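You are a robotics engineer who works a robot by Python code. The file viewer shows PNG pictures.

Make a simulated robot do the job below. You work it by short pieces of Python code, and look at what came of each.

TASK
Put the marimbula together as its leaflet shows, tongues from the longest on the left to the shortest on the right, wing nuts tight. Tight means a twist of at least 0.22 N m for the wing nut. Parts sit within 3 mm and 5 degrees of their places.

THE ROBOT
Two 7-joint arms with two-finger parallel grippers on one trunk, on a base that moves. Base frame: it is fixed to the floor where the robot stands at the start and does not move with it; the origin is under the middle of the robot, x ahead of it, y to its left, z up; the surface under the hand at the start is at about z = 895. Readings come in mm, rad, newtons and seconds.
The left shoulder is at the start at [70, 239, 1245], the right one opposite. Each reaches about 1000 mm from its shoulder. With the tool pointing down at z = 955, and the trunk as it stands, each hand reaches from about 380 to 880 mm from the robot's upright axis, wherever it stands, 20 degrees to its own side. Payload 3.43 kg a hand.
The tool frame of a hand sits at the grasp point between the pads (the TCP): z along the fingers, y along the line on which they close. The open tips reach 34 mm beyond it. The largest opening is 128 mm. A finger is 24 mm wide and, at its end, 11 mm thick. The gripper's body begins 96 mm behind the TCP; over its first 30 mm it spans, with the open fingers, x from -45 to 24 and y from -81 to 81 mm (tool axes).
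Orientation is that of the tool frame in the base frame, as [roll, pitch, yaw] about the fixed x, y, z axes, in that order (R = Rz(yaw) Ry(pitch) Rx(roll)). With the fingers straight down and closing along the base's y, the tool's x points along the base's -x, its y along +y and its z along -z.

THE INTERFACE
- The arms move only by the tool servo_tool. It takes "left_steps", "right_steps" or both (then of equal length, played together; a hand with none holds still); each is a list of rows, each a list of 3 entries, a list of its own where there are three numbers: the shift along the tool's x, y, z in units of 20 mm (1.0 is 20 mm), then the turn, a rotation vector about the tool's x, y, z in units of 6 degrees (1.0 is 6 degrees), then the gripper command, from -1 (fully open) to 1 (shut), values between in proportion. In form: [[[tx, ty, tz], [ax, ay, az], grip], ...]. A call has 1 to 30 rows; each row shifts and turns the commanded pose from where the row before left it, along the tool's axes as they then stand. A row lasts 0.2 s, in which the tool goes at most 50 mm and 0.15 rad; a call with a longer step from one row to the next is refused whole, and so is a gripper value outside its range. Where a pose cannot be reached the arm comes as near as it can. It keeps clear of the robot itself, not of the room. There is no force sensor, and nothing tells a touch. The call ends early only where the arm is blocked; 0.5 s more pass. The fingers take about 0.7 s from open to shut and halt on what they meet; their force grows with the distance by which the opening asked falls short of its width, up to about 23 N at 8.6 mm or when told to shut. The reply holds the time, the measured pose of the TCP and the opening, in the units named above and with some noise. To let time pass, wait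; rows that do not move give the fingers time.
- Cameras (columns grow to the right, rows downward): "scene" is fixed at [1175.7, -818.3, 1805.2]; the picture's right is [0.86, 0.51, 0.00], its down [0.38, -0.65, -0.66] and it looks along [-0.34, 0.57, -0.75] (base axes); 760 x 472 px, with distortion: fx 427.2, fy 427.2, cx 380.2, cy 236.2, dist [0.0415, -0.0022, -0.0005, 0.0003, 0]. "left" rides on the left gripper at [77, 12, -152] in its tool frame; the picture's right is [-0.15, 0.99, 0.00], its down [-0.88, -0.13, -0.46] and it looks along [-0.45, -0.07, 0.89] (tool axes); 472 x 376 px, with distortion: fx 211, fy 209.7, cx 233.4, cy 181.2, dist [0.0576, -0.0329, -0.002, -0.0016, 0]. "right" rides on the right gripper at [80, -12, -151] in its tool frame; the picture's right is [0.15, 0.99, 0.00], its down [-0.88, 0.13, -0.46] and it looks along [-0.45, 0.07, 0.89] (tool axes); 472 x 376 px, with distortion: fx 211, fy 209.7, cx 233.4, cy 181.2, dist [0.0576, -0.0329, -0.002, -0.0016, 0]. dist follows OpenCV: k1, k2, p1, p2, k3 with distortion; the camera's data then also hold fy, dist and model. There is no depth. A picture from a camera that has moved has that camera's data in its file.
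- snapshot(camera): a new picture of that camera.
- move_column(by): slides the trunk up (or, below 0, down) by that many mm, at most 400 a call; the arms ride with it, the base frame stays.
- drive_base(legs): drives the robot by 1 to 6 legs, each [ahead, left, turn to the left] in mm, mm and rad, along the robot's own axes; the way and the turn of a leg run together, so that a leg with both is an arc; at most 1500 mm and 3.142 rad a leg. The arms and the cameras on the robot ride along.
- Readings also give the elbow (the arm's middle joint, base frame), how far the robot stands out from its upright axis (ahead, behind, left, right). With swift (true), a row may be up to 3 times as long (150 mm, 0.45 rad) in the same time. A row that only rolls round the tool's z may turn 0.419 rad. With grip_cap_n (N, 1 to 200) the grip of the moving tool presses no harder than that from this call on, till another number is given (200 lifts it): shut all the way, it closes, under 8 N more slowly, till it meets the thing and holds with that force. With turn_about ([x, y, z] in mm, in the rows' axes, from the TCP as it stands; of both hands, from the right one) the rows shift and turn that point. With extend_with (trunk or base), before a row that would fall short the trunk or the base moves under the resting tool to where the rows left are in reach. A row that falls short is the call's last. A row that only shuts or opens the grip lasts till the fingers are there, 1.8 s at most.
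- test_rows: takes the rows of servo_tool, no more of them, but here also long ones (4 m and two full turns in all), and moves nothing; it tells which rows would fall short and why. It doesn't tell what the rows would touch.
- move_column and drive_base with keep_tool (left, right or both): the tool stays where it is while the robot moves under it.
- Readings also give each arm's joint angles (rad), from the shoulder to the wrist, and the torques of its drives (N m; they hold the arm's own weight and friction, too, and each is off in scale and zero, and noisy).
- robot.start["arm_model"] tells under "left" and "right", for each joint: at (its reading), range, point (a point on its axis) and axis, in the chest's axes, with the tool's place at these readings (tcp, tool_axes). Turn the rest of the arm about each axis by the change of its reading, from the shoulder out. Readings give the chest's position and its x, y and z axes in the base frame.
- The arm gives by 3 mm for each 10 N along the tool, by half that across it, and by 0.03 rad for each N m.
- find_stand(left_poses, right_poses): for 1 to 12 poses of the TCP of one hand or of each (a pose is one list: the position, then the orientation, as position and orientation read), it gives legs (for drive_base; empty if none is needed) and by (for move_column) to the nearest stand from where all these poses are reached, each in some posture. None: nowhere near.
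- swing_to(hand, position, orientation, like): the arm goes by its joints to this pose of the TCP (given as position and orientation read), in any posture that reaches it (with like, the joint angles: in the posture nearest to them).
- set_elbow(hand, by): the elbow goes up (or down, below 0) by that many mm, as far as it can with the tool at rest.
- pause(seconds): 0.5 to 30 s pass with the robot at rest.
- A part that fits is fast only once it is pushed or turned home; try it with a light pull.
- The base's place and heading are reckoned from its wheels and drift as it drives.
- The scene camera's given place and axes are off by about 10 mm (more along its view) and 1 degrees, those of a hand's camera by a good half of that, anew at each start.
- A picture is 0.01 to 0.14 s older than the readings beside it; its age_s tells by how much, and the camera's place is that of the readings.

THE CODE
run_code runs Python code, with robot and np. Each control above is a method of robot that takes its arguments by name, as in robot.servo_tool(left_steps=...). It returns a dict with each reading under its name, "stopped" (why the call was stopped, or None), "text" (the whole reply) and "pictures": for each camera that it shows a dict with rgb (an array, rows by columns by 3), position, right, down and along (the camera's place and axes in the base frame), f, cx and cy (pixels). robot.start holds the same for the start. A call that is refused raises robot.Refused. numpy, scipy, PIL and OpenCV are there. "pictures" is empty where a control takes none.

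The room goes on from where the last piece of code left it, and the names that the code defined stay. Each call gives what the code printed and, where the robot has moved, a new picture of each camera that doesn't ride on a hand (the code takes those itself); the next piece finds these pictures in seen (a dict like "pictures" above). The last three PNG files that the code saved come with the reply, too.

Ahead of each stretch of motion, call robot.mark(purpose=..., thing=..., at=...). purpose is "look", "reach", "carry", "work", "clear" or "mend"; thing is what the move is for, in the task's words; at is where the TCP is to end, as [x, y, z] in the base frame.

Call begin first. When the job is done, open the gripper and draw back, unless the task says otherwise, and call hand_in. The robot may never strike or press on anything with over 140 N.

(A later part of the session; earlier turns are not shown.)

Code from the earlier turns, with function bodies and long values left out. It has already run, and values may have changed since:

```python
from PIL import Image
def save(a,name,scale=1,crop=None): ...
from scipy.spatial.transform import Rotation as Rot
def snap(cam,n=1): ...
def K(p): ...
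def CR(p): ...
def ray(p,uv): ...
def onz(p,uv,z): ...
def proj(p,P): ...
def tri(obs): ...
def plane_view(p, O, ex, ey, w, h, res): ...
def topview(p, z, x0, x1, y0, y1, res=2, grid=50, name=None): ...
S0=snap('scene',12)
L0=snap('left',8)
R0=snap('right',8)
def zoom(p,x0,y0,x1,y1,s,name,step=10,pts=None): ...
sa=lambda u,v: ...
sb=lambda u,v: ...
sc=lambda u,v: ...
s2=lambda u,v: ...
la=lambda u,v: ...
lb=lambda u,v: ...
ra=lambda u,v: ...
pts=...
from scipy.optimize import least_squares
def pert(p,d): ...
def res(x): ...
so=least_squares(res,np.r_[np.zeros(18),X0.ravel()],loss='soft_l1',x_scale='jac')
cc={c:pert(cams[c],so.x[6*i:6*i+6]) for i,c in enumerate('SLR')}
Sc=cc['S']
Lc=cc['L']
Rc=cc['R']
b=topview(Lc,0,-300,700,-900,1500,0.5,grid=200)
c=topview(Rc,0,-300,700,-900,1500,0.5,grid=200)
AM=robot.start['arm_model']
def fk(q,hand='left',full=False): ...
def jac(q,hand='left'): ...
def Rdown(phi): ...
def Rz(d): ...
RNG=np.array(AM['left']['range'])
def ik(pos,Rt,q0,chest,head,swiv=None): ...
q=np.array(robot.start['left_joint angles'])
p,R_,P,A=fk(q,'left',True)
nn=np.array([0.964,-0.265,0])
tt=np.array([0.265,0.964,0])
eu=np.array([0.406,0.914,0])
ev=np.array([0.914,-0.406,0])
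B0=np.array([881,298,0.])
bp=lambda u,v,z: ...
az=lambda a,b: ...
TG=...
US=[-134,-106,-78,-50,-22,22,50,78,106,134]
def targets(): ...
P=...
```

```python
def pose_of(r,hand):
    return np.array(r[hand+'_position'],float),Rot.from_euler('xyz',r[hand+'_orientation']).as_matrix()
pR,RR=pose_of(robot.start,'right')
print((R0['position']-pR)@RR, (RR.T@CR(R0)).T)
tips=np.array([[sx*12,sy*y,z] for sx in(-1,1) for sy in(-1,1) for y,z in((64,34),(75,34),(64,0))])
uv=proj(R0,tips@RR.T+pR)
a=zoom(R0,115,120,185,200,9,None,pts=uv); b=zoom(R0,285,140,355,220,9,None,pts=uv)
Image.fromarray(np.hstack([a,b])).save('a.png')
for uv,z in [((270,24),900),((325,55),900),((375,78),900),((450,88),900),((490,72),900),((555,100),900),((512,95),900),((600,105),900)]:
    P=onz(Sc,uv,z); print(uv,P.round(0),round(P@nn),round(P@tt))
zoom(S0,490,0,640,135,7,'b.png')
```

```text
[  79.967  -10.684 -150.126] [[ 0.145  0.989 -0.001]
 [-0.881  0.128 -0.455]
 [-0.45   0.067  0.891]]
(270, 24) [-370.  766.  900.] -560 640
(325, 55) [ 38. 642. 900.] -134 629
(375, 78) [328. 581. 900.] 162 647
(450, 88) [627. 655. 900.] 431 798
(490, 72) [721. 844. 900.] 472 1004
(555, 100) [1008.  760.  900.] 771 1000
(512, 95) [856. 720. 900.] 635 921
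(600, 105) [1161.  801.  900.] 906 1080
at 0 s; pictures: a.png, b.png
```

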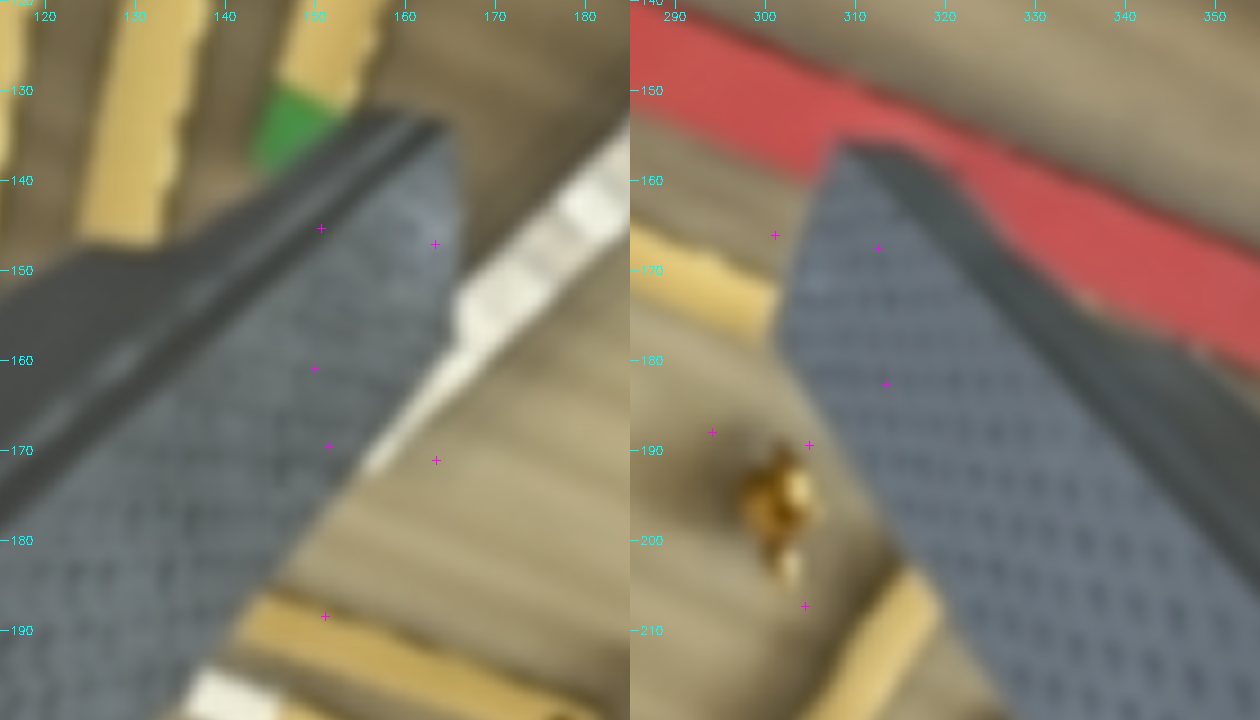

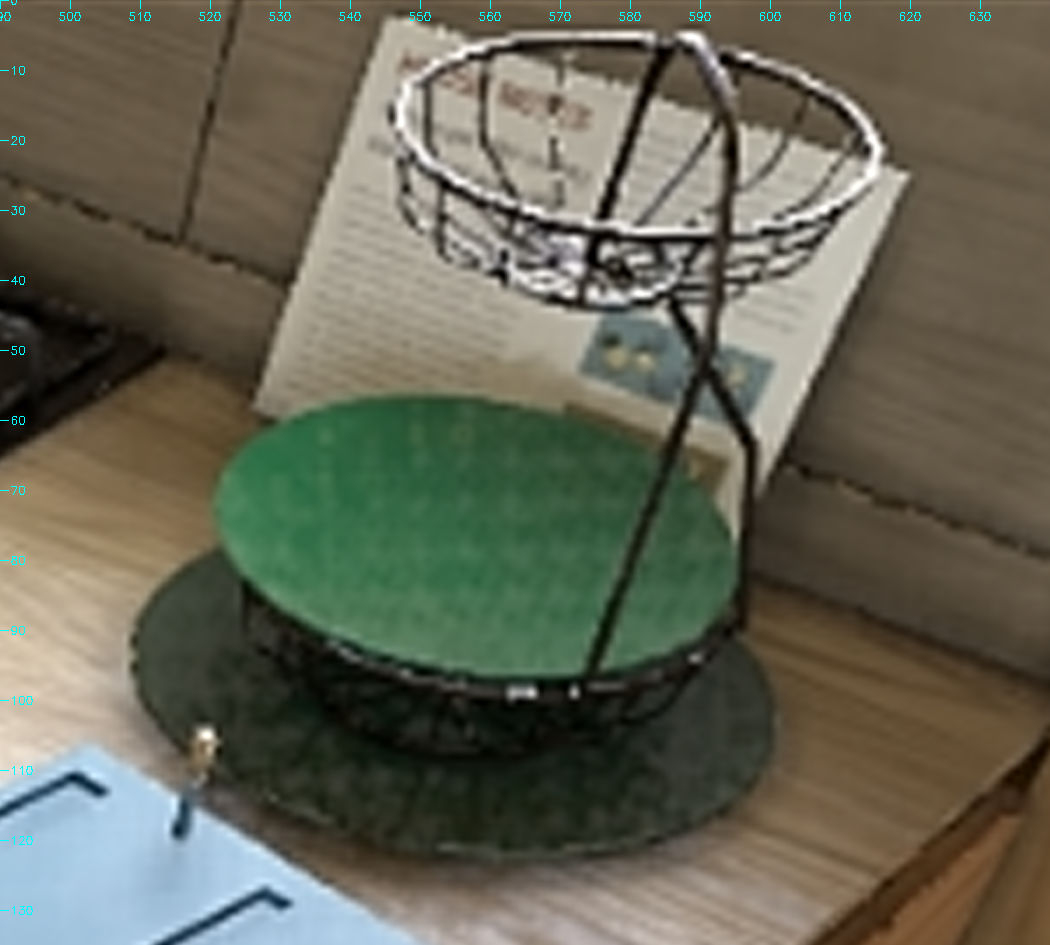

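```python
for i in range(4):
    r=robot.snapshot(camera='right'); p=r['pictures']['right']; print(p['position'],p['right'],p['along'])
print(r['text'], r['taken'])
CMD={h:list(pose_of(robot.start,h)) for h in('left','right')}
CMD['left'][1]=Rdown(180); CMD['right'][1]=Rdown(180)
GR={'left':-1.,'right':-1.}
LAST={'r':robot.start}
g_of=lambda w:float(np.clip(1-w/64.,-1,1))
def phi_of(Rm): return np.degrees(np.arctan2(Rm[1,0],Rm[0,0]))
def rows_from(hand,poses,grips):
    p,Rm=CMD[hand]; rows=[]
    for (p2,R2),g in zip(poses,grips):
        rows.append([list(map(float,Rm.T@(p2-p)/20)),list(map(float,Rot.from_matrix(Rm.T@R2).as_rotvec()/np.radians(6))),float(g)])
        p,Rm=p2,R2
    return rows
def path(hand,wps,dphi=None,R1=None,w=None,n=None,v=36,turn=(0,1),gr=(0,1),rnd=40):
    # smooth path through way points (corners rounded); yaw by dphi (deg) or to R1
    p0,R0_=CMD[hand]; W=[np.array(p0,float)]+[np.array(x,float) for x in wps]
    pl=[W[0]]
    for i in range(1,len(W)-1):
        a,b,c=W[i-1:i+2]; la_,lc=np.linalg.norm(a-b),np.linalg.norm(c-b)
        if min(la_,lc)<1e-6: continue
        A=b+(a-b)/la_*min(rnd,la_/2); C=b+(c-b)/lc*min(rnd,lc/2)
        for s in np.linspace(0,1,9): pl.append((1-s)**2*A+2*s*(1-s)*b+s*s*C)
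    pl.append(W[-1]); pl=np.array(pl); S=np.r_[0,np.cumsum(np.linalg.norm(np.diff(pl,axis=0),axis=1)+1e-9)]
    if dphi is not None: rv=np.array([0,0,np.radians(dphi)])
    elif R1 is not None: rv=Rot.from_matrix(R1@R0_.T).as_rotvec()
    else: rv=np.zeros(3)
    def prof(n):
        k=min(3,(n+1)//2); sp=np.minimum(1,np.minimum(np.arange(1,n+1),np.arange(n,0,-1))/(k+0.)); return np.cumsum(sp)/sp.sum()
    if n is None:
        n=1
        while True:
            d=np.diff(np.r_[0,prof(n)]).max()
            if d*S[-1]<=v and d*np.linalg.norm(rv)/(turn[1]-turn[0])<=0.145: break
            n+=1
    s=prof(n); g0=GR[hand]; g1=g0 if w is None else g_of(w)
    poses=[];grips=[]
    for x in s:
        P=np.array([np.interp(x*S[-1],S,pl[:,j]) for j in range(3)])
        f=np.clip((x-turn[0])/(turn[1]-turn[0]),0,1); fg=np.clip((x-gr[0])/(gr[1]-gr[0]),0,1)
        poses.append((P,Rot.from_rotvec(rv*f).as_matrix()@R0_)); grips.append(g0+(g1-g0)*fg)
    return poses,grips
def show(r,hand='right'):
    p,Rm=pose_of(r,hand)
    print('t=%.1f'%r['time_s'],hand,p,'phi %.2f'%phi_of(Rm),'err',(p-CMD[hand][0]).round(1),np.degrees(Rot.from_matrix(Rm@CMD[hand][1].T).as_rotvec()).round(2),'w',r[hand+'_grip_width'],'stopped',r['stopped'])
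    print('  q',r[hand+'_joint angles'],'elbow',r[hand+'_elbow'],'chest z',r['chest position'][2],'tq',r[hand+'_joint torques'])
def play(test=False,quiet=False,kw={},**pl):
    n=len(next(iter(pl.values()))[0])
    if test:
        rows={h+'_steps':rows_from(h,*pl[h]) for h in pl}
        k=int(np.ceil(n/30))
        if k>1: rows={h+'_steps':rows_from(h,pl[h][0][::-1][::k][::-1],pl[h][1][::-1][::k][::-1]) for h in pl}
        t=robot.test_rows(**rows); print(n,t['text']); return t
    for i in range(0,n,30):
        rows={h+'_steps':rows_from(h,pl[h][0][i:i+30],pl[h][1][i:i+30]) for h in pl}
        r=robot.servo_tool(**rows,**kw); LAST['r']=r
        for h in pl: CMD[h]=list(pl[h][0][i:i+30][-1]); GR[h]=pl[h][1][i:i+30][-1]
        if r['stopped']: print('STOPPED',r['text']); break
    if not quiet:
        for h in pl: show(r,h)
    return r
pr=path('right',[[440,-172,1045]],dphi=-106.3,w=46); n=len(pr[0])
plf=path('left',[[300,440,1223]],dphi=90,n=max(n,17)); pr=path('right',[[440,-172,1045]],dphi=-106.3,w=46,n=len(plf[0]))
play(test=True,left=plf,right=pr)
print(onz(Sc,(434,35),900)@np.array([nn,tt]).T)
```

```text
[ 369.5 -413.9 1358.7] [-0.146  0.989  0.002] [ 0.449  0.068 -0.891]
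[ 369.5 -413.9 1358.7] [-0.146  0.989  0.002] [ 0.449  0.068 -0.891]
[ 369.5 -413.9 1358.7] [-0.146  0.989  0.002] [ 0.449  0.068 -0.891]
[ 369.5 -413.9 1358.7] [-0.146  0.989  0.002] [ 0.449  0.068 -0.891]
taken 
17 every row is in reach
[  86.996 1100.177]
at 0 s; pictures: scene
```

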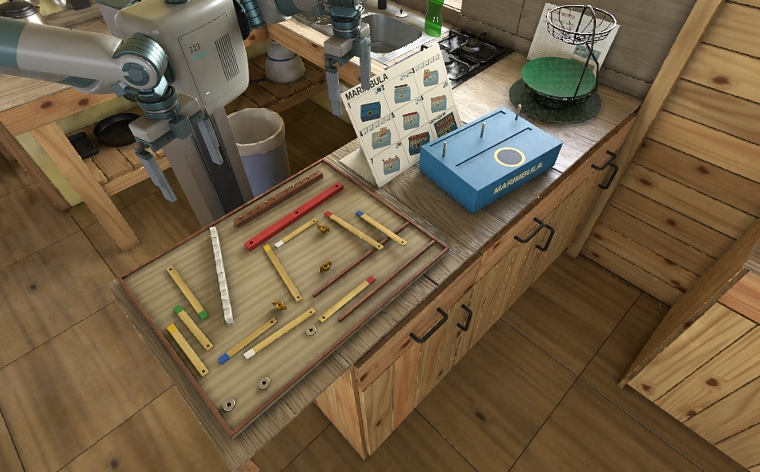

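```python
robot.mark(purpose='reach',thing='pin rail (back bridge)',at=[439,-170,938])
r=play(left=plf,right=pr)
print(r['text'])
R1p=snap('right',6); L1p=snap('left',6)
save(R1p,'a.png',2.5); save(L1p,'b.png',2.5)
```

```text
t=5.4 left [ 297.8  439.1 1223.3] phi -89.84 err [-2.2 -0.9  0.3] [ 0.   -0.03  0.16] w 127.9 stopped None
  q [2.904, 1.497, -2.171, 2.342, -0.965, 2.012, -0.611] elbow [102.8, 663.5, 1297.8] chest z 1246.2 tq [5.84, -16.29, 5.25, -3.39, 0.19, -0.15, 0.0]
t=5.4 right [ 438.2 -168.5 1045.1] phi 73.74 err [-1.8  3.5  0.1] [0.01 0.03 0.04] w 46.2 stopped None
  q [-0.918, 2.557, 0.869, 2.323, -1.34, 1.007, 0.192] elbow [377.6, -454.4, 1453.5] chest z 1246.2 tq [20.35, 2.23, 6.07, -0.32, -0.04, 0.26, -0.07]
time_s: 5.4
left_position: [297.8, 439.1, 1223.3]
left_orientation: [-3.141, 0.0, -1.568]
left_grip_width: 127.9
left_joint angles: [2.904, 1.497, -2.171, 2.342, -0.965, 2.012, -0.611]
left_joint torques: [5.84, -16.29, 5.25, -3.39, 0.19, -0.15, 0.0]
left_elbow: [102.8, 663.5, 1297.8]
right_position: [438.2, -168.5, 1045.1]
right_orientation: [-3.141, 0.0, 1.287]
right_grip_width: 46.2
right_joint angles: [-0.918, 2.557, 0.869, 2.323, -1.34, 1.007, 0.192]
right_joint torques: [20.35, 2.23, 6.07, -0.32, -0.04, 0.26, -0.07]
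right_elbow: [377.6, -454.4, 1453.5]
left joints allow a turn about the tool's z of: [2.269, -3.491]
right joints allow a turn about the tool's z of: [2.793, -3.142]
trunk travel left (down, up): [-725.0, 215.0]
robot x, y, heading: [-1.5, 2.4, 0.0]
stands out: [508.0, 299.0, 742.0, 538.0]
chest position: [3.1, 0.9, 1246.2]
chest axes: [[1.0, 0.0, -0.0026], [0.0, 1.0, -0.001], [0.0026, 0.001, 1.0]]
at 5 s; pictures: scene, a.png, b.png
```

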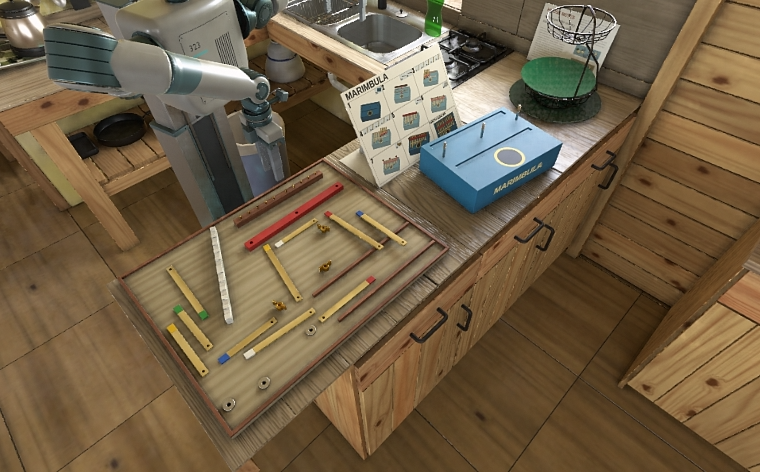

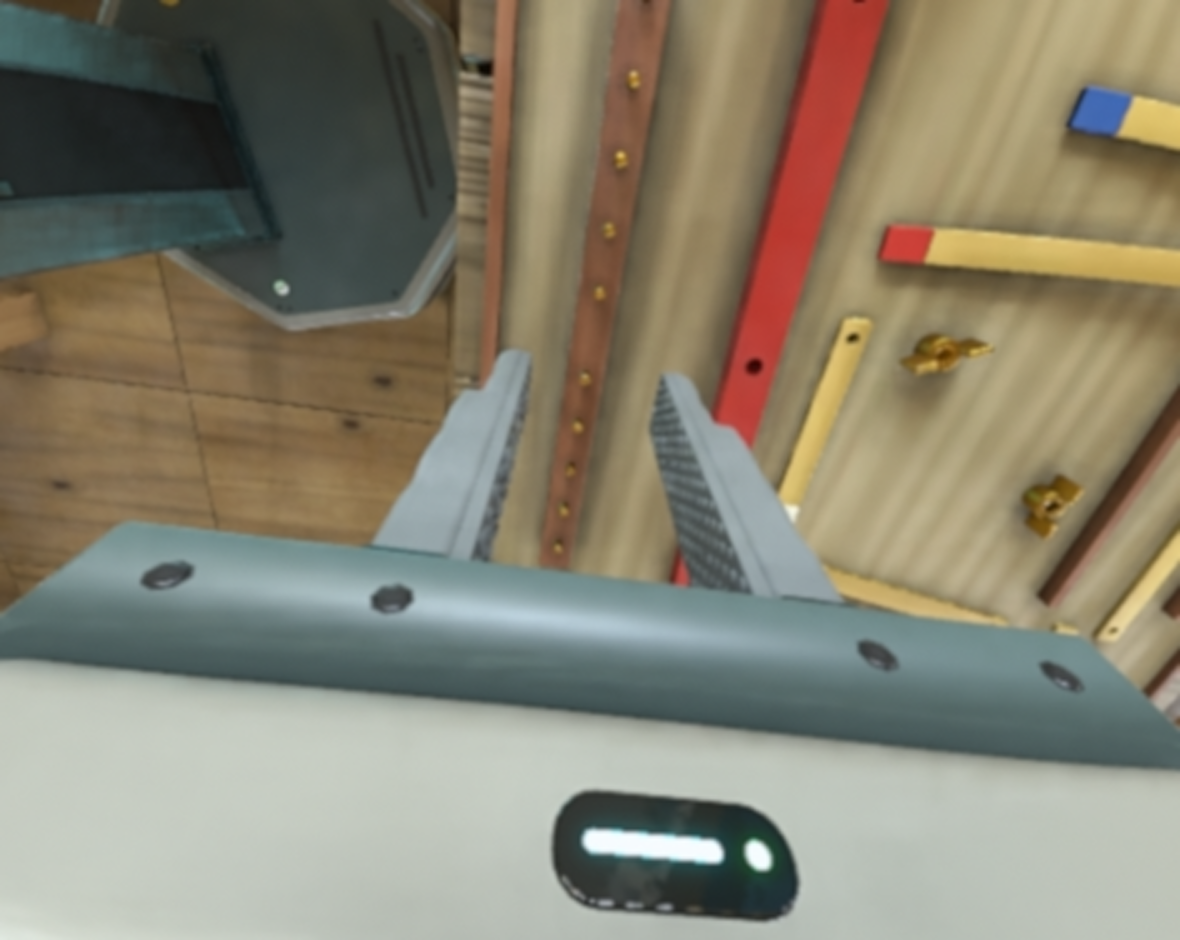

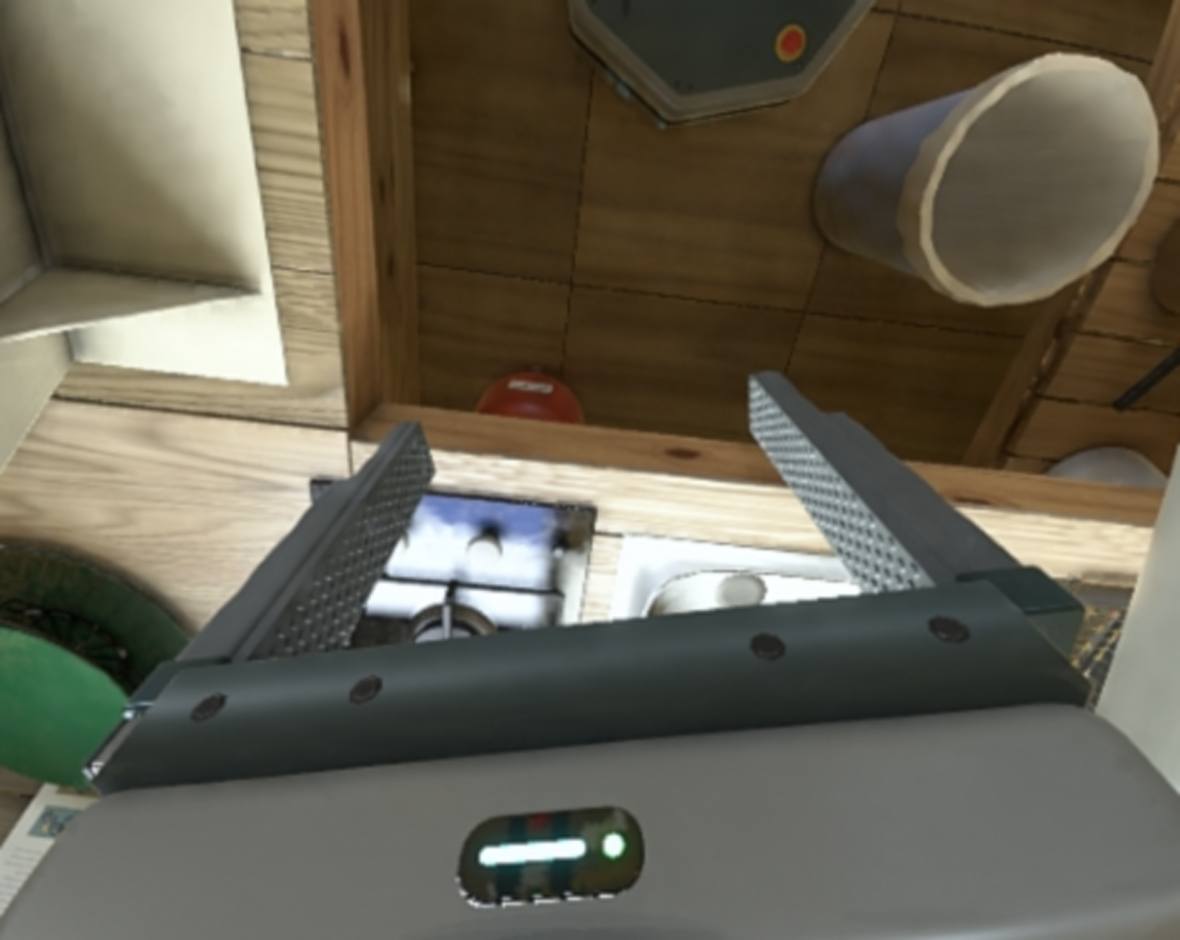

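```python
def tool_of(p,hand):
    # TCP pose implied by a picture's camera data
    Rm=CR(p)@MR[hand].T; return np.asarray(p['position'])-Rm@MP[hand],Rm
def mountR(s):
    rt=np.array([s*np.sin(np.arctan2(12,80)),np.cos(np.arctan2(12,80)),0]); return rt
MP={'left':np.array([77,12,-152.]),'right':np.array([80,-12,-151.])}
MR={}
for h,pp,rr in(('left',[L0,L1p],[robot.start,r]),('right',[R0,R1p],[robot.start,r])):
    Ms=[]
    for p,x in zip(pp,rr):
        P,Rm=pose_of(x,h); print(h,(p['position']-P)@Rm); Ms.append(Rm.T@CR(p))
    MR[h]=Rot.from_matrix(Ms).mean().as_matrix(); print(MR[h].T)
# left camera with the offset found before
dL=Rdown(180).T@so.x[6:9]; print('dL tool',dL)
L1c=pert(L1p,np.r_[Rdown(-90)@dL,Rdown(-90)@Rdown(180).T@so.x[9:12]])
NT=np.array([nn,tt]).T
for n,uv,z in [('binbase near',(815,200),0),('binbase side1',(850,130),0),('binbase side2',(835,247),0),('wall foot',(412,20),0),('wall foot2',(419,400),0),('top edge',(312,10),895),('top edge2',(350,435),895),('side top',(700,480),895),('side top2',(1150,525),895),('red',(533,371),150),('base c',(665,125),60),('base c2',(797,100),60),('base c3',(572,30),150)]:
    P=onz(L1c,np.array(uv)/2.5,z); print(n,P.round(0),(P@NT).round(0))
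X,e=tri([(Sc,(130+565/4.5,568/4.5)),(L1c,(1040/2.5,180/2.5))]); print('rim',X,X@NT,e)
for uv in[(922,215),(1158,140),(1065,55),(990,305)]:
    P=onz(L1c,np.array(uv)/2.5,X[2]); print(P.round(0),(P@NT).round(0))
```

```text
left [  75.786    9.06  -150.186]
left [  78.265   12.53  -150.507]
[[-0.147  0.989  0.001]
 [-0.881 -0.131 -0.455]
 [-0.45  -0.068  0.89 ]]
right [  79.967  -10.684 -150.126]
right [  77.624  -12.522 -151.593]
[[ 0.146  0.989  0.   ]
 [-0.88   0.13  -0.456]
 [-0.451  0.066  0.89 ]]
dL tool [ 7.551  1.098 -3.725]
binbase near [-240.  470.    0.] [-356.  389.]
binbase side1 [-308.  342.    0.] [-387.  248.]
binbase side2 [-293.  581.    0.] [-436.  482.]
wall foot [584.  15.   0.] [559. 169.]
wall foot2 [816. 811.   0.] [571. 998.]
top edge [457. 219. 895.] [383. 332.]
top edge2 [549. 540. 895.] [386. 666.]
side top [205. 644. 895.] [ 27. 676.]
side top2 [-271.  774.  895.] [-466.  675.]
red [466. 728. 150.] [256. 826.]
base c [100. 272.  60.] [ 24. 289.]
base c2 [-171.  272.   60.] [-236.  217.]
base c3 [269. 107. 150.] [230. 175.]
rim [-325.879  452.648  535.012] [-434.099  349.995] [array([-2.8, -1.4]), array([-5.4,  2.3])]
[-187.  469.  535.] [-305.  402.]
[-499.  419.  535.] [-592.  271.]
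[-346.  302.  535.] [-414.  199.]
[-307.  616.  535.] [-459.  512.]
at 5 s; pictures: none, as the robot has not moved
```

```python
a_=np.arctan2(12,80)
def mount(hand):
    return MR[hand]
for h,pp in(('left',[L0,L1p]),('right',[R0,R1p])):
    t0=tool_of(pp[0],h); t1=tool_of(pp[1],h)
    print(h,t0[0],t1[0],'cmd',CMD[h][0],'start',robot.start[h+'_position'])
print('chest',robot.start['chest position'],r['chest position'])
for x in (robot.start,r):
    for h in('left','right'):
        p,R_=fk(x[h+'_joint angles'],h); print(h,np.array(x['chest position'])+np.array(x['chest axes']).T@p, x[h+'_position'])
S1=seen['scene']
zoom(S1,280,0,500,90,6,'a.png')
for uv in[(381,9),(345,25),(415,40),(450,8),(470,25)]:
    P=onz(Sc,uv,900); print(uv,(P@NT).round(0))
zoom(R1p,195,0,325,235,5.5,'b.png')
zoom(R1p,280,0,472,260,5,'c.png')
```

```text
left [ 596.166   15.051 1221.271] [ 297.06   437.886 1221.817] cmd [ 300.  440. 1223.] start [595.0, 18.2, 1223.1]
right [ 449.068 -401.555 1207.499] [ 436.838 -170.85  1045.822] cmd [ 440. -172. 1045.] start [449.3, -403.0, 1208.5]
chest [4.2, -1.4, 1244.2] [3.1, 0.9, 1246.2]
left [ 590.401   18.542 1224.355] [595.0, 18.2, 1223.1]
right [ 444.19  -399.436 1210.348] [449.3, -403.0, 1208.5]
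left [ 293.36   440.529 1223.344] [297.8, 439.1, 1223.3]
right [ 434.879 -168.129 1046.809] [438.2, -168.5, 1045.1]
(381, 9) [-295. 1134.]
(345, 25) [-292.  886.]
(415, 40) [  56. 1004.]
(450, 8) [ -48. 1379.]
(470, 25) [ 145. 1294.]
at 5 s; pictures: a.png, b.png, c.png
```

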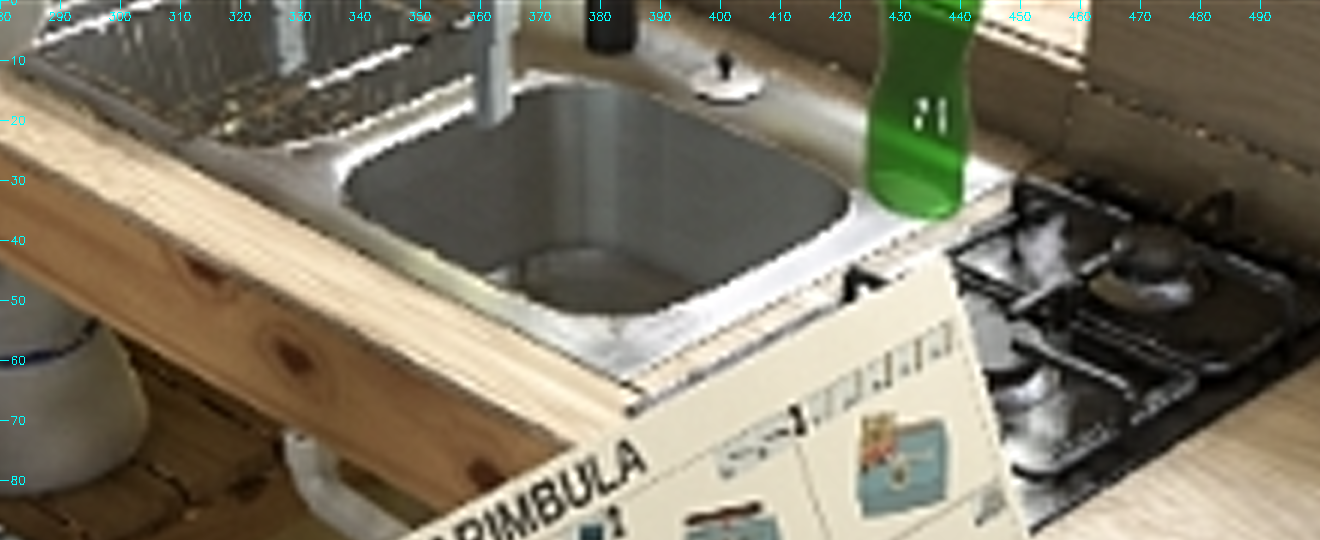

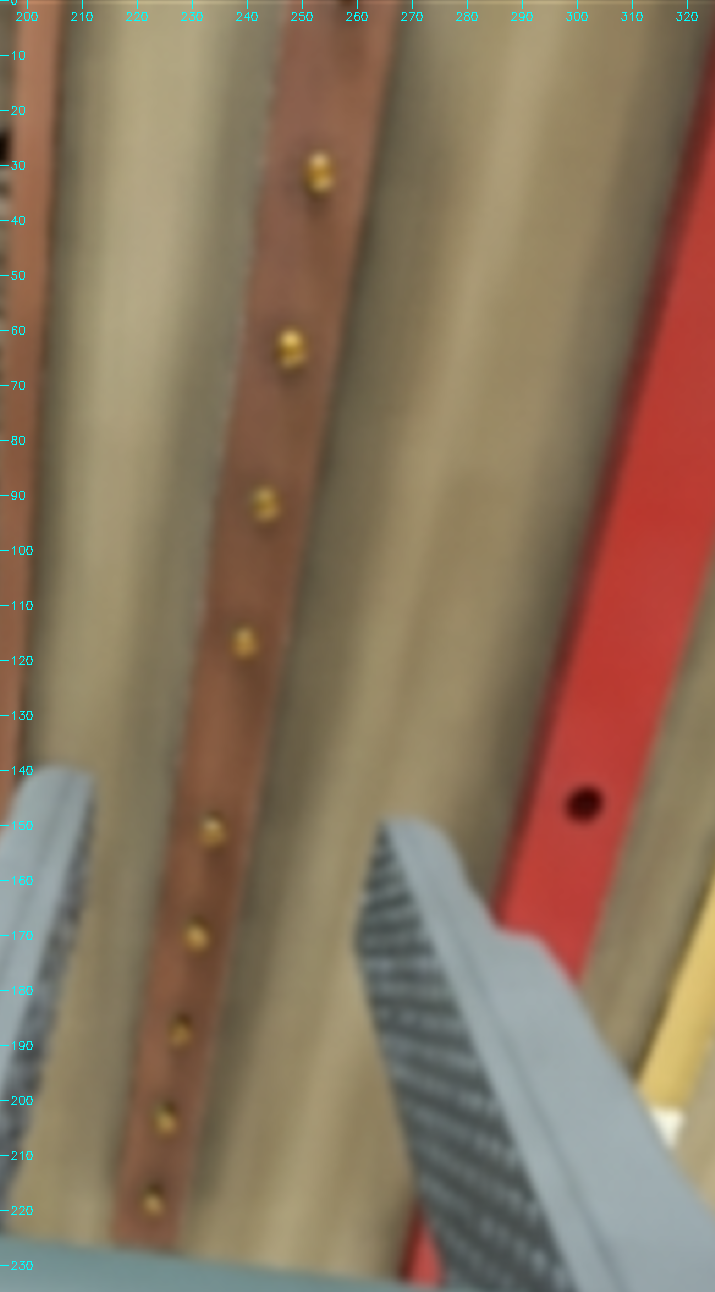

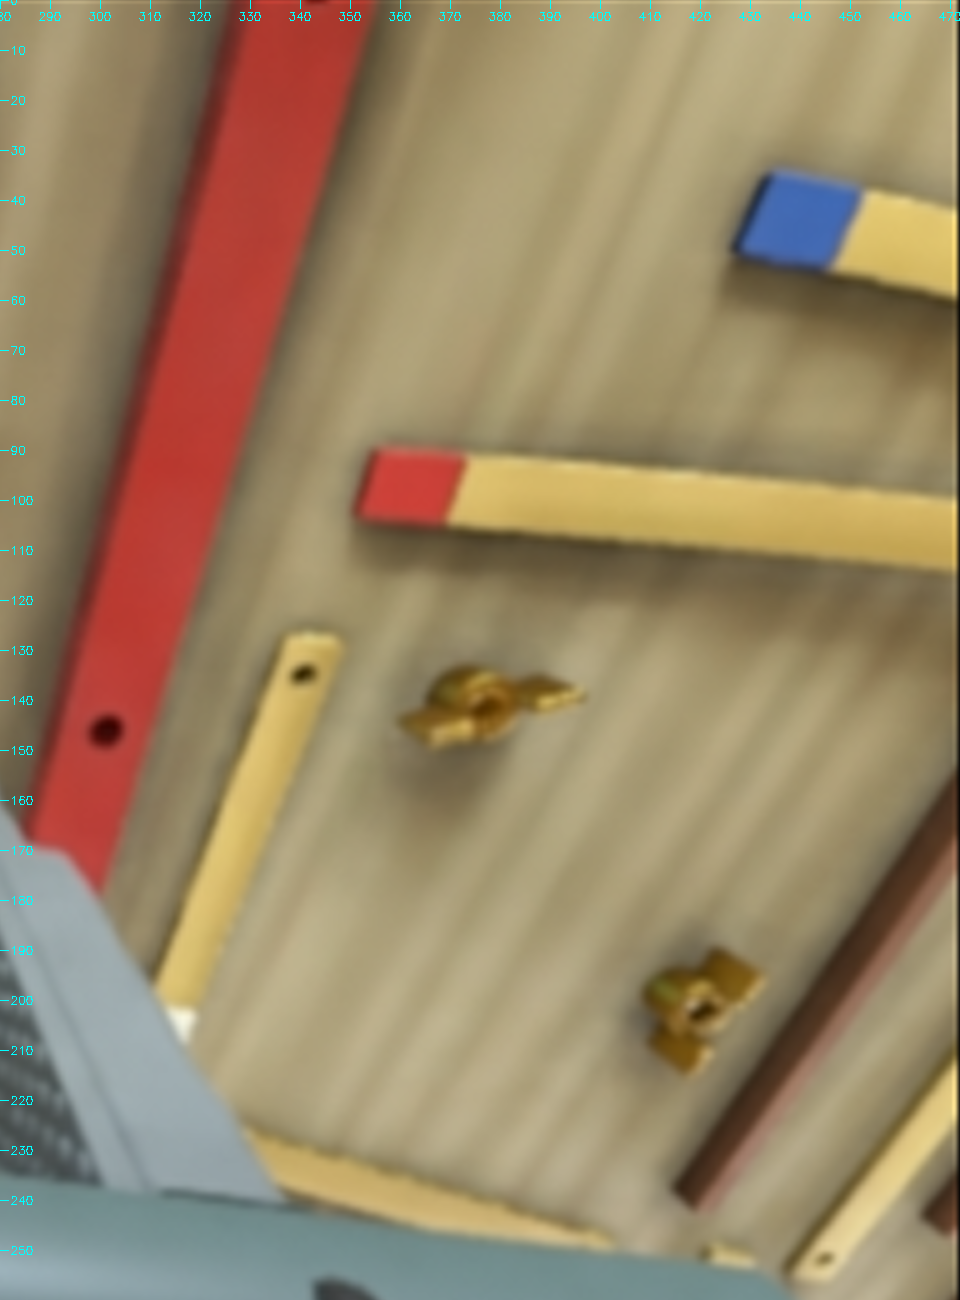

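```python
from scipy import ndimage as ndi
def img(p): return p['f32'] if 'f32' in p else p['rgb'].astype(np.float32)
def dark(p,uv,r=4,ch=0,it=3):
    a=img(p)[...,ch]; u,v=uv
    for i in range(it):
        g=np.arange(-r,r+.01,.25); U,V=np.meshgrid(u+g,v+g); w=ndi.map_coordinates(a,[V,U],order=3,mode='nearest')
        m=(U-u)**2+(V-v)**2<=r*r; ring=m&((U-u)**2+(V-v)**2>=(r*.8)**2)
        bg=np.median(w[ring]); d=np.clip((bg-w)-0.3*(bg-w[m].min()),0,None)*m
        u,v=(d*U).sum()/d.sum(),(d*V).sum()/d.sum()
    return np.array([u,v])
holes=[n for n in pts if n.endswith('_h') or n.startswith('barH') or n.startswith('wash')]
pts['barH2']['R1']=(301.2,146.2); pts['Wshort_h']['R1']=(340.6,134.6); pts['Rshort_h']['R1']=(444.8,251.8)
pts['Rlong_tip']['R1']=(362.6,97.4); pts['Blong_tip']['R1']=(440.2,44.0); pts['nut1']['R1']=(377.4,141.6); pts['nut2']['R1']=(420.6,202)
VW={'S':S0,'L':L0,'R':R0,'R1':R1p}
for n in holes:
    for c in pts[n]:
        q=dark(VW[c],pts[n][c],r=4.5 if n.startswith('bar') and c!='S' else 2.6)
        if np.linalg.norm(q-pts[n][c])<1: pts[n][c]=tuple(q)
        else: print('skip',n,c,q-pts[n][c])
# tool poses: mean of reading and camera-derived
TP={'R':((np.array(robot.start['right_position'])+tool_of(R0,'right')[0])/2,tool_of(R0,'right')[1]),'R1':((np.array(r['right_position'])+tool_of(R1p,'right')[0])/2,tool_of(R1p,'right')[1])}
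FING=[((12,-64,34),(164.9,133.6)),((-12,-64,34),(166.0,158.3)),((12,64,34),(308.0,155.3)),((-12,64,34),(301.2,178.3)),
      ((12,23,34),(264.3,149.5)),((-12,23,34),(259.5,171.8)),((12,-23,34),(212.1,140.9))]
def camat(p,P,Rm,mp,mr):
    q=dict(p); q['position']=P+Rm@mp; q['right'],q['down'],q['along']=(Rm@mr).T; return q
def bundle(pts,TP,FING,extra=None):
    names=list(pts); hv=list(TP); nb=18+6*len(hv)
    X0=np.array([tri([(cc.get(c,VW[c]),uv) for c,uv in pts[n].items()])[0] for n in names])
    def build(x):
        mp=MP['right']+x[12:15]; mr=Rot.from_rotvec(x[15:18]).as_matrix()@MR['right']
        C={'S':pert(S0,x[0:6]),'L':pert(L0,x[6:12])}
        for i,v in enumerate(hv):
            d=x[18+6*i:24+6*i]; C[v]=camat(VW[v],TP[v][0]+d[:3],Rot.from_rotvec(d[3:]).as_matrix()@TP[v][1],mp,mr)
        return C,mp,mr
    def res(x):
        C,mp,mr=build(x); X=x[nb:].reshape(-1,3); r=[]
        for c in C:
            idx=[i for i,n in enumerate(names) if c in pts[n]]
            if idx:
                s=np.array([0.2 if names[i] in holes else 0.6 for i in idx])[:,None]
                r+=list(((proj(C[c],X[idx])-np.array([pts[names[i]][c] for i in idx]))/s).ravel())
        T=camat(R0,np.zeros(3),np.eye(3),mp,mr)
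        r+=list(((proj(T,np.array([f[0] for f in FING],float))-np.array([f[1] for f in FING]))/0.6).ravel())
        r+=list(x[0:3]/10)+list(x[3:6]/0.012)+list(x[6:9]/5)+list(x[9:12]/0.007)+list(x[12:15]/6)+list(x[15:18]/0.008)
        for i in range(len(hv)): r+=list(x[18+6*i:21+6*i]/0.8)+list(x[21+6*i:24+6*i]/0.0012)
        return np.array(r)
    s=least_squares(res,np.r_[np.zeros(nb),X0.ravel()],loss='soft_l1',x_scale='jac')
    C,mp,mr=build(s.x); print(s.x[:nb].reshape(-1,6),'cost',s.cost)
    sd=np.sqrt(np.diag(np.linalg.inv(s.jac.T@s.jac)))[12:18]; print('mount',mp,'sd',sd)
    T=camat(R0,np.zeros(3),np.eye(3),mp,mr); print('finger res',(proj(T,np.array([f[0] for f in FING],float))-np.array([f[1] for f in FING])).round(1).tolist())
    return C,mp,mr,dict(zip(names,s.x[nb:].reshape(-1,3)))
C,mp,mr,XP=bundle(pts,TP,FING)
for n,P in XP.items(): print(n,P.round(1),max(np.abs(proj(C[c],P)-uv).max() for c,uv in pts[n].items()).round(2))
topview(C['R1'],918,380,640,-330,0,3.5,name='a.png')
```

```text
skip Wshort_h S [0.949 1.722]
skip Bshort_h L [ 0.74  -2.829]
skip Bshort_h R [ 0.916 -1.308]
skip Wlong_h R [-0.118  4.804]
skip Rshort_h L [ 0.038 -1.489]
[[ -0.229   3.518   2.45   -0.02    0.004  -0.005]
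 [ -7.651   0.499   4.239  -0.001   0.006  -0.003]
 [-11.979  -1.062   3.204   0.002  -0.004  -0.008]
 [ -0.306   0.062  -0.009   0.     -0.      0.   ]
 [  0.454  -0.097  -0.09    0.      0.      0.   ]] cost 21.90614679290233
mount [  68.021  -13.062 -147.796] sd [0.911 0.743 1.077 0.003 0.004 0.004]
finger res [[0.5, -0.2], [-0.7, 0.8], [0.5, -0.2], [-0.7, 0.1], [-0.2, -0.9], [-1.0, 0.7], [0.9, -0.0]]
barH1 [ 484.8 -351.9  917.6] 0.06
barH2 [ 522.4 -200.8  917.6] 0.11
barH3 [560.8 -49.8 918. ] 0.12
Wshort_h [ 577.8 -195.6  906.2] 0.2
Ylong_h [ 696.9 -424.7  907. ] 0.15
Bshort_h [ 684.7 -510.1  905.5] 0.13
Wlong_h [ 749.7 -443.   906.3] 0.53
Rshort_h [ 784.8 -439.8  906.1] 0.07
Rlong_h [ 794.7 -193.2  919.4] 0.03
Blong_h [ 844.1 -151.8  922.7] 0.1
Glong_h [ 354.1 -519.3  905.9] 0.04
wash1 [ 778.2 -481.7  906.4] 0.06
wash2 [ 765.1 -632.8  906. ] 0.17
nut1 [ 622.5 -209.1  914.1] 0.87
nut2 [ 704.  -316.   914.2] 0.4
nut3 [ 674.4 -468.   913.6] 0.34
pin1 [ 402.2 -299.2  929. ] 0.48
pin10 [475.8 -42.7 926.4] 0.27
trayBR [441.5  42.8 909.8] 0.39
trayFR [953.2 -95.2 905.9] 0.07
stud1b [816.1 156.5 985.9] 0.3
stud1t [ 814.8  158.  1036.4] 0.0
stud3t [ 941.   443.7 1036.8] 0.13
boxBR [878.9 494.4 985.8] 0.01
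leafBL [666.2  27.8 896.6] 0.14
leafTL [ 520.4   66.9 1154.8] 0.31
leafbase [481.5  78.1 892.2] 0.34
Ylong_tip [ 525.1 -338.6  905.2] 0.19
Wshort_tip [ 546.  -311.7  906.3] 0.07
Rlong_tip [ 598.7 -151.1  907. ] 0.25
Blong_tip [ 677.  -104.5  907.3] 0.33
Gshort_tip [ 463.5 -594.4  906.2] 0.35
Yshort_tip [ 491.5 -638.5  907.2] 0.22
Wlong_tip [ 693.2 -598.2  906. ] 0.02
at 5 s; pictures: a.png
```

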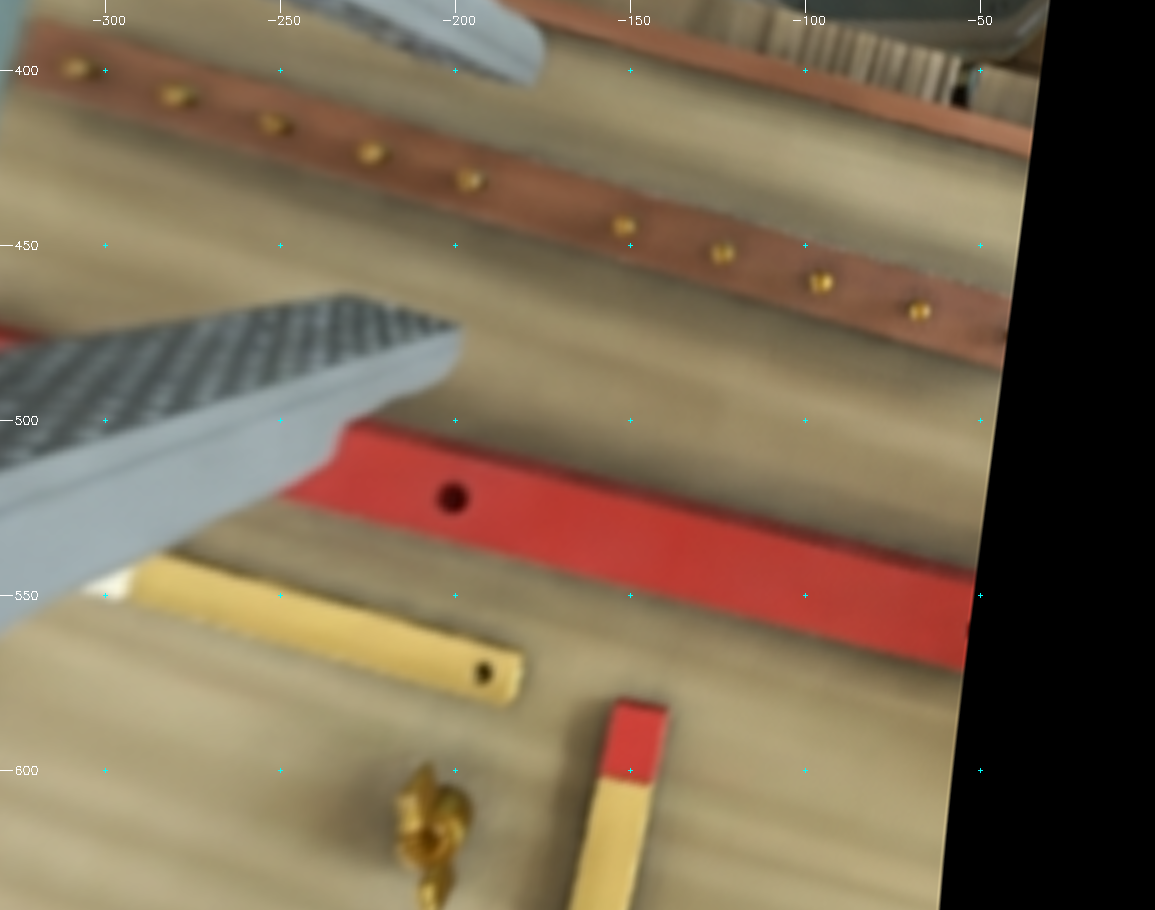

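```python
CMD['right'][0]=TP['R1'][0]+np.array([0.45,-0.1,-0.1])
LOG=[]
def cam(n=6,tag=None):
    p=snap('right',n); t=tool_of(p,'right'); q=camat(p,CMD['right'][0],CMD['right'][1],mp,mr)
    q['raw']=t; q['cmd']=(CMD['right'][0].copy(),CMD['right'][1].copy()); q['read']=pose_of(LAST['r'],'right'); q['w']=LAST['r']['right_grip_width']; q['tag']=tag
    print('cam-derived err',(t[0]-CMD['right'][0]).round(1),np.degrees(Rot.from_matrix(t[1]@CMD['right'][1].T).as_rotvec()).round(2))
    LOG.append(q); return q
def toolcam(p): return camat(p,np.zeros(3),np.eye(3),mp,mr)
def go(wps,test=False,kw={},**k):
    if np.ndim(wps)==1: wps=[wps]
    return play(test=test,kw=kw,right=path('right',wps,**k))
def grip(w,kw={}):
    p,Rm=CMD['right']; return play(kw=kw,right=([(p,Rm)],[g_of(w)]))
robot.mark(purpose='reach',thing='pin rail (back bridge)',at=[439,-171,944])
r=go([438.8,-171.5,944],dphi=0.3,w=38,v=25)
P2=cam(tag='rail pre'); save(P2,'a.png',2.5)
```

```text
t=7.5 right [ 440.2 -172.   959.6] phi 73.80 err [ 1.4 -0.5 15.6] [-0.22 -1.58 -0.21] w 37.4 stopped None
  q [-1.136, 2.564, 0.841, 2.323, -1.651, 0.984, 0.354] elbow [419.2, -453.3, 1384.6] chest z 1248.1 tq [6.72, 1.53, -3.28, 0.14, -0.33, 0.15, 0.01]
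cam-derived err [ 0.8 -1.3 15.1] [-0.31 -1.65 -0.09]
at 8 s; pictures: scene, a.png
```

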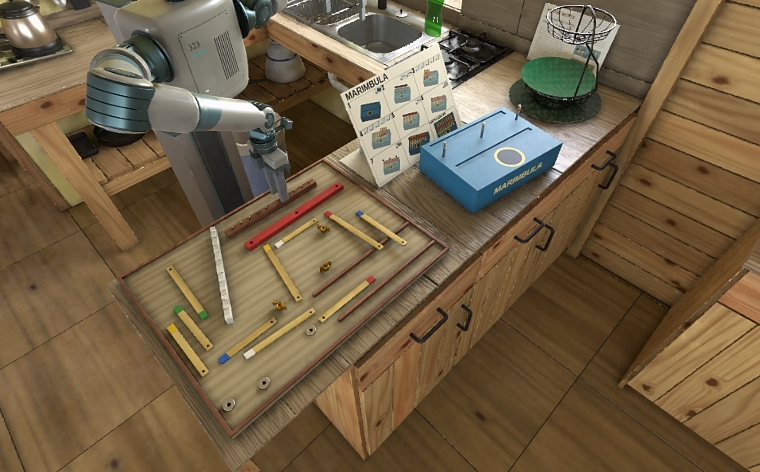

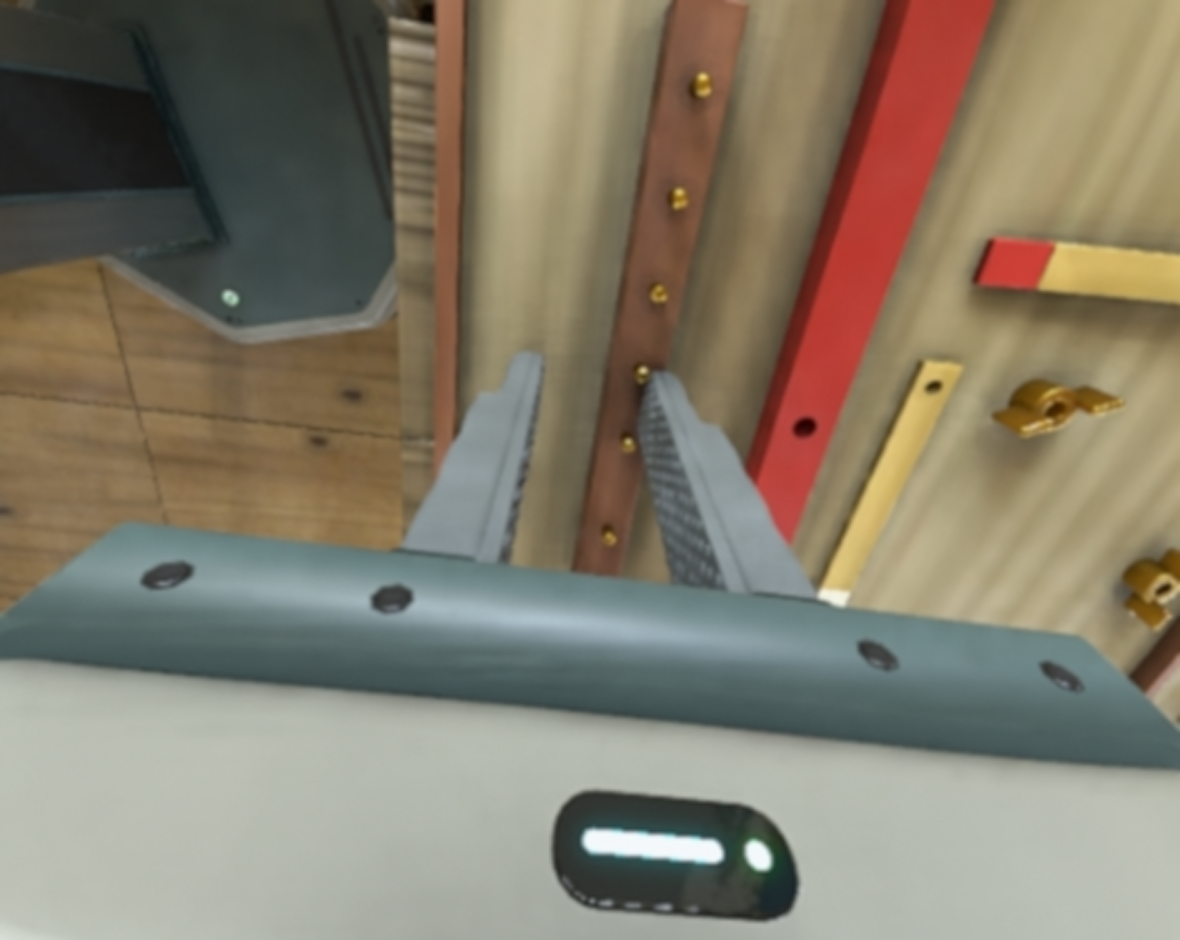

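```python
print(r['text'])
S2=snap('scene',6)
a=zoom(S0,215,160,335,250,6,None); b=zoom(S2,215,160,335,250,6,None)
Image.fromarray(np.hstack([a,b])).save('a.png')
zoom(P2,195,0,335,235,5.5,'b.png')
P2t=camat(P2,(P2['raw'][0]+P2['read'][0])/2,P2['raw'][1],mp,mr)
for n,uv in[('barH2',(805/2.5,427/2.5)),('Wshort_h',(934/2.5,386/2.5))]:
    q=dark(P2,uv,5 if n[0]=='b' else 3.2); print(n,q,proj(P2t,XP[n]))
pinuv=np.array([(702,86),(679,199),(658,294),(642,374),(628,444),(609,536)])/2.5
for z in(922,926,930,934):
    Q=onz(P2t,pinuv,z); print(z,np.linalg.norm(np.diff(Q,axis=0),axis=1).round(1),Q[0].round(1),Q[-1].round(1))
Q=onz(C['R1'],np.array([(319,172),(291,348),(265,503),(245,642),(212,829),(197,936),(181,1031),(166,1120),(154,1201)])/5.5+[195,0],926); print(np.linalg.norm(np.diff(Q,axis=0),axis=1).round(1),Q.round(1))
```

```text
time_s: 7.5
left_position: [295.9, 440.0, 1220.9]
left_orientation: [-3.14, 0.0, -1.568]
left_grip_width: 127.9
left_joint angles: [2.899, 1.492, -2.175, 2.342, -0.97, 2.005, -0.613]
left_joint torques: [4.81, -15.97, 6.45, -2.86, 0.26, 0.01, -0.14]
left_elbow: [103.3, 664.3, 1301.7]
right_position: [440.2, -172.0, 959.6]
right_orientation: [3.114, -0.004, 1.288]
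right_grip_width: 37.4
right_joint angles: [-1.136, 2.564, 0.841, 2.323, -1.651, 0.984, 0.354]
right_joint torques: [6.72, 1.53, -3.28, 0.14, -0.33, 0.15, 0.01]
right_elbow: [419.2, -453.3, 1384.6]
right joints allow a turn about the tool's z of: [0.0, 0.0]
trunk travel left (down, up): [-725.0, 215.0]
robot x, y, heading: [-1.5, 2.4, 0.0]
stands out: [507.0, 299.0, 743.0, 534.0]
chest position: [0.1, 2.4, 1248.1]
chest axes: [[1.0, 0.0001, 0.0006], [-0.0001, 1.0, -0.0024], [-0.0006, 0.0024, 1.0]]
barH2 [321.552 170.191] [321.429 170.149]
Wshort_h [373.064 154.079] [373.345 153.805]
922 [29.  29.1 28.7 29.1 44.9] [483.5 -85.2 922. ] [ 440.5 -240.3  922. ]
926 [28.4 28.5 28.1 28.4 44. ] [482.6 -85.6 926. ] [ 440.6 -237.3  926. ]
930 [27.8 27.9 27.5 27.8 43. ] [481.7 -85.9 930. ] [ 440.6 -234.3  930. ]
934 [27.2 27.3 26.9 27.2 42. ] [480.8 -86.3 934. ] [ 440.6 -231.3  934. ]
[28.4 28.3 28.5 44.3 28.6 28.  28.5 28. ] [[ 468.   -68.2  926. ]
 [ 460.2  -95.5  926. ]
 [ 452.1 -122.7  926. ]
 [ 444.7 -150.2  926. ]
 [ 431.8 -192.6  926. ]
 [ 424.4 -220.2  926. ]
 [ 416.6 -247.1  926. ]
 [ 408.6 -274.4  926. ]
 [ 401.2 -301.4  926. ]]
at 8 s; pictures: a.png, b.png
```

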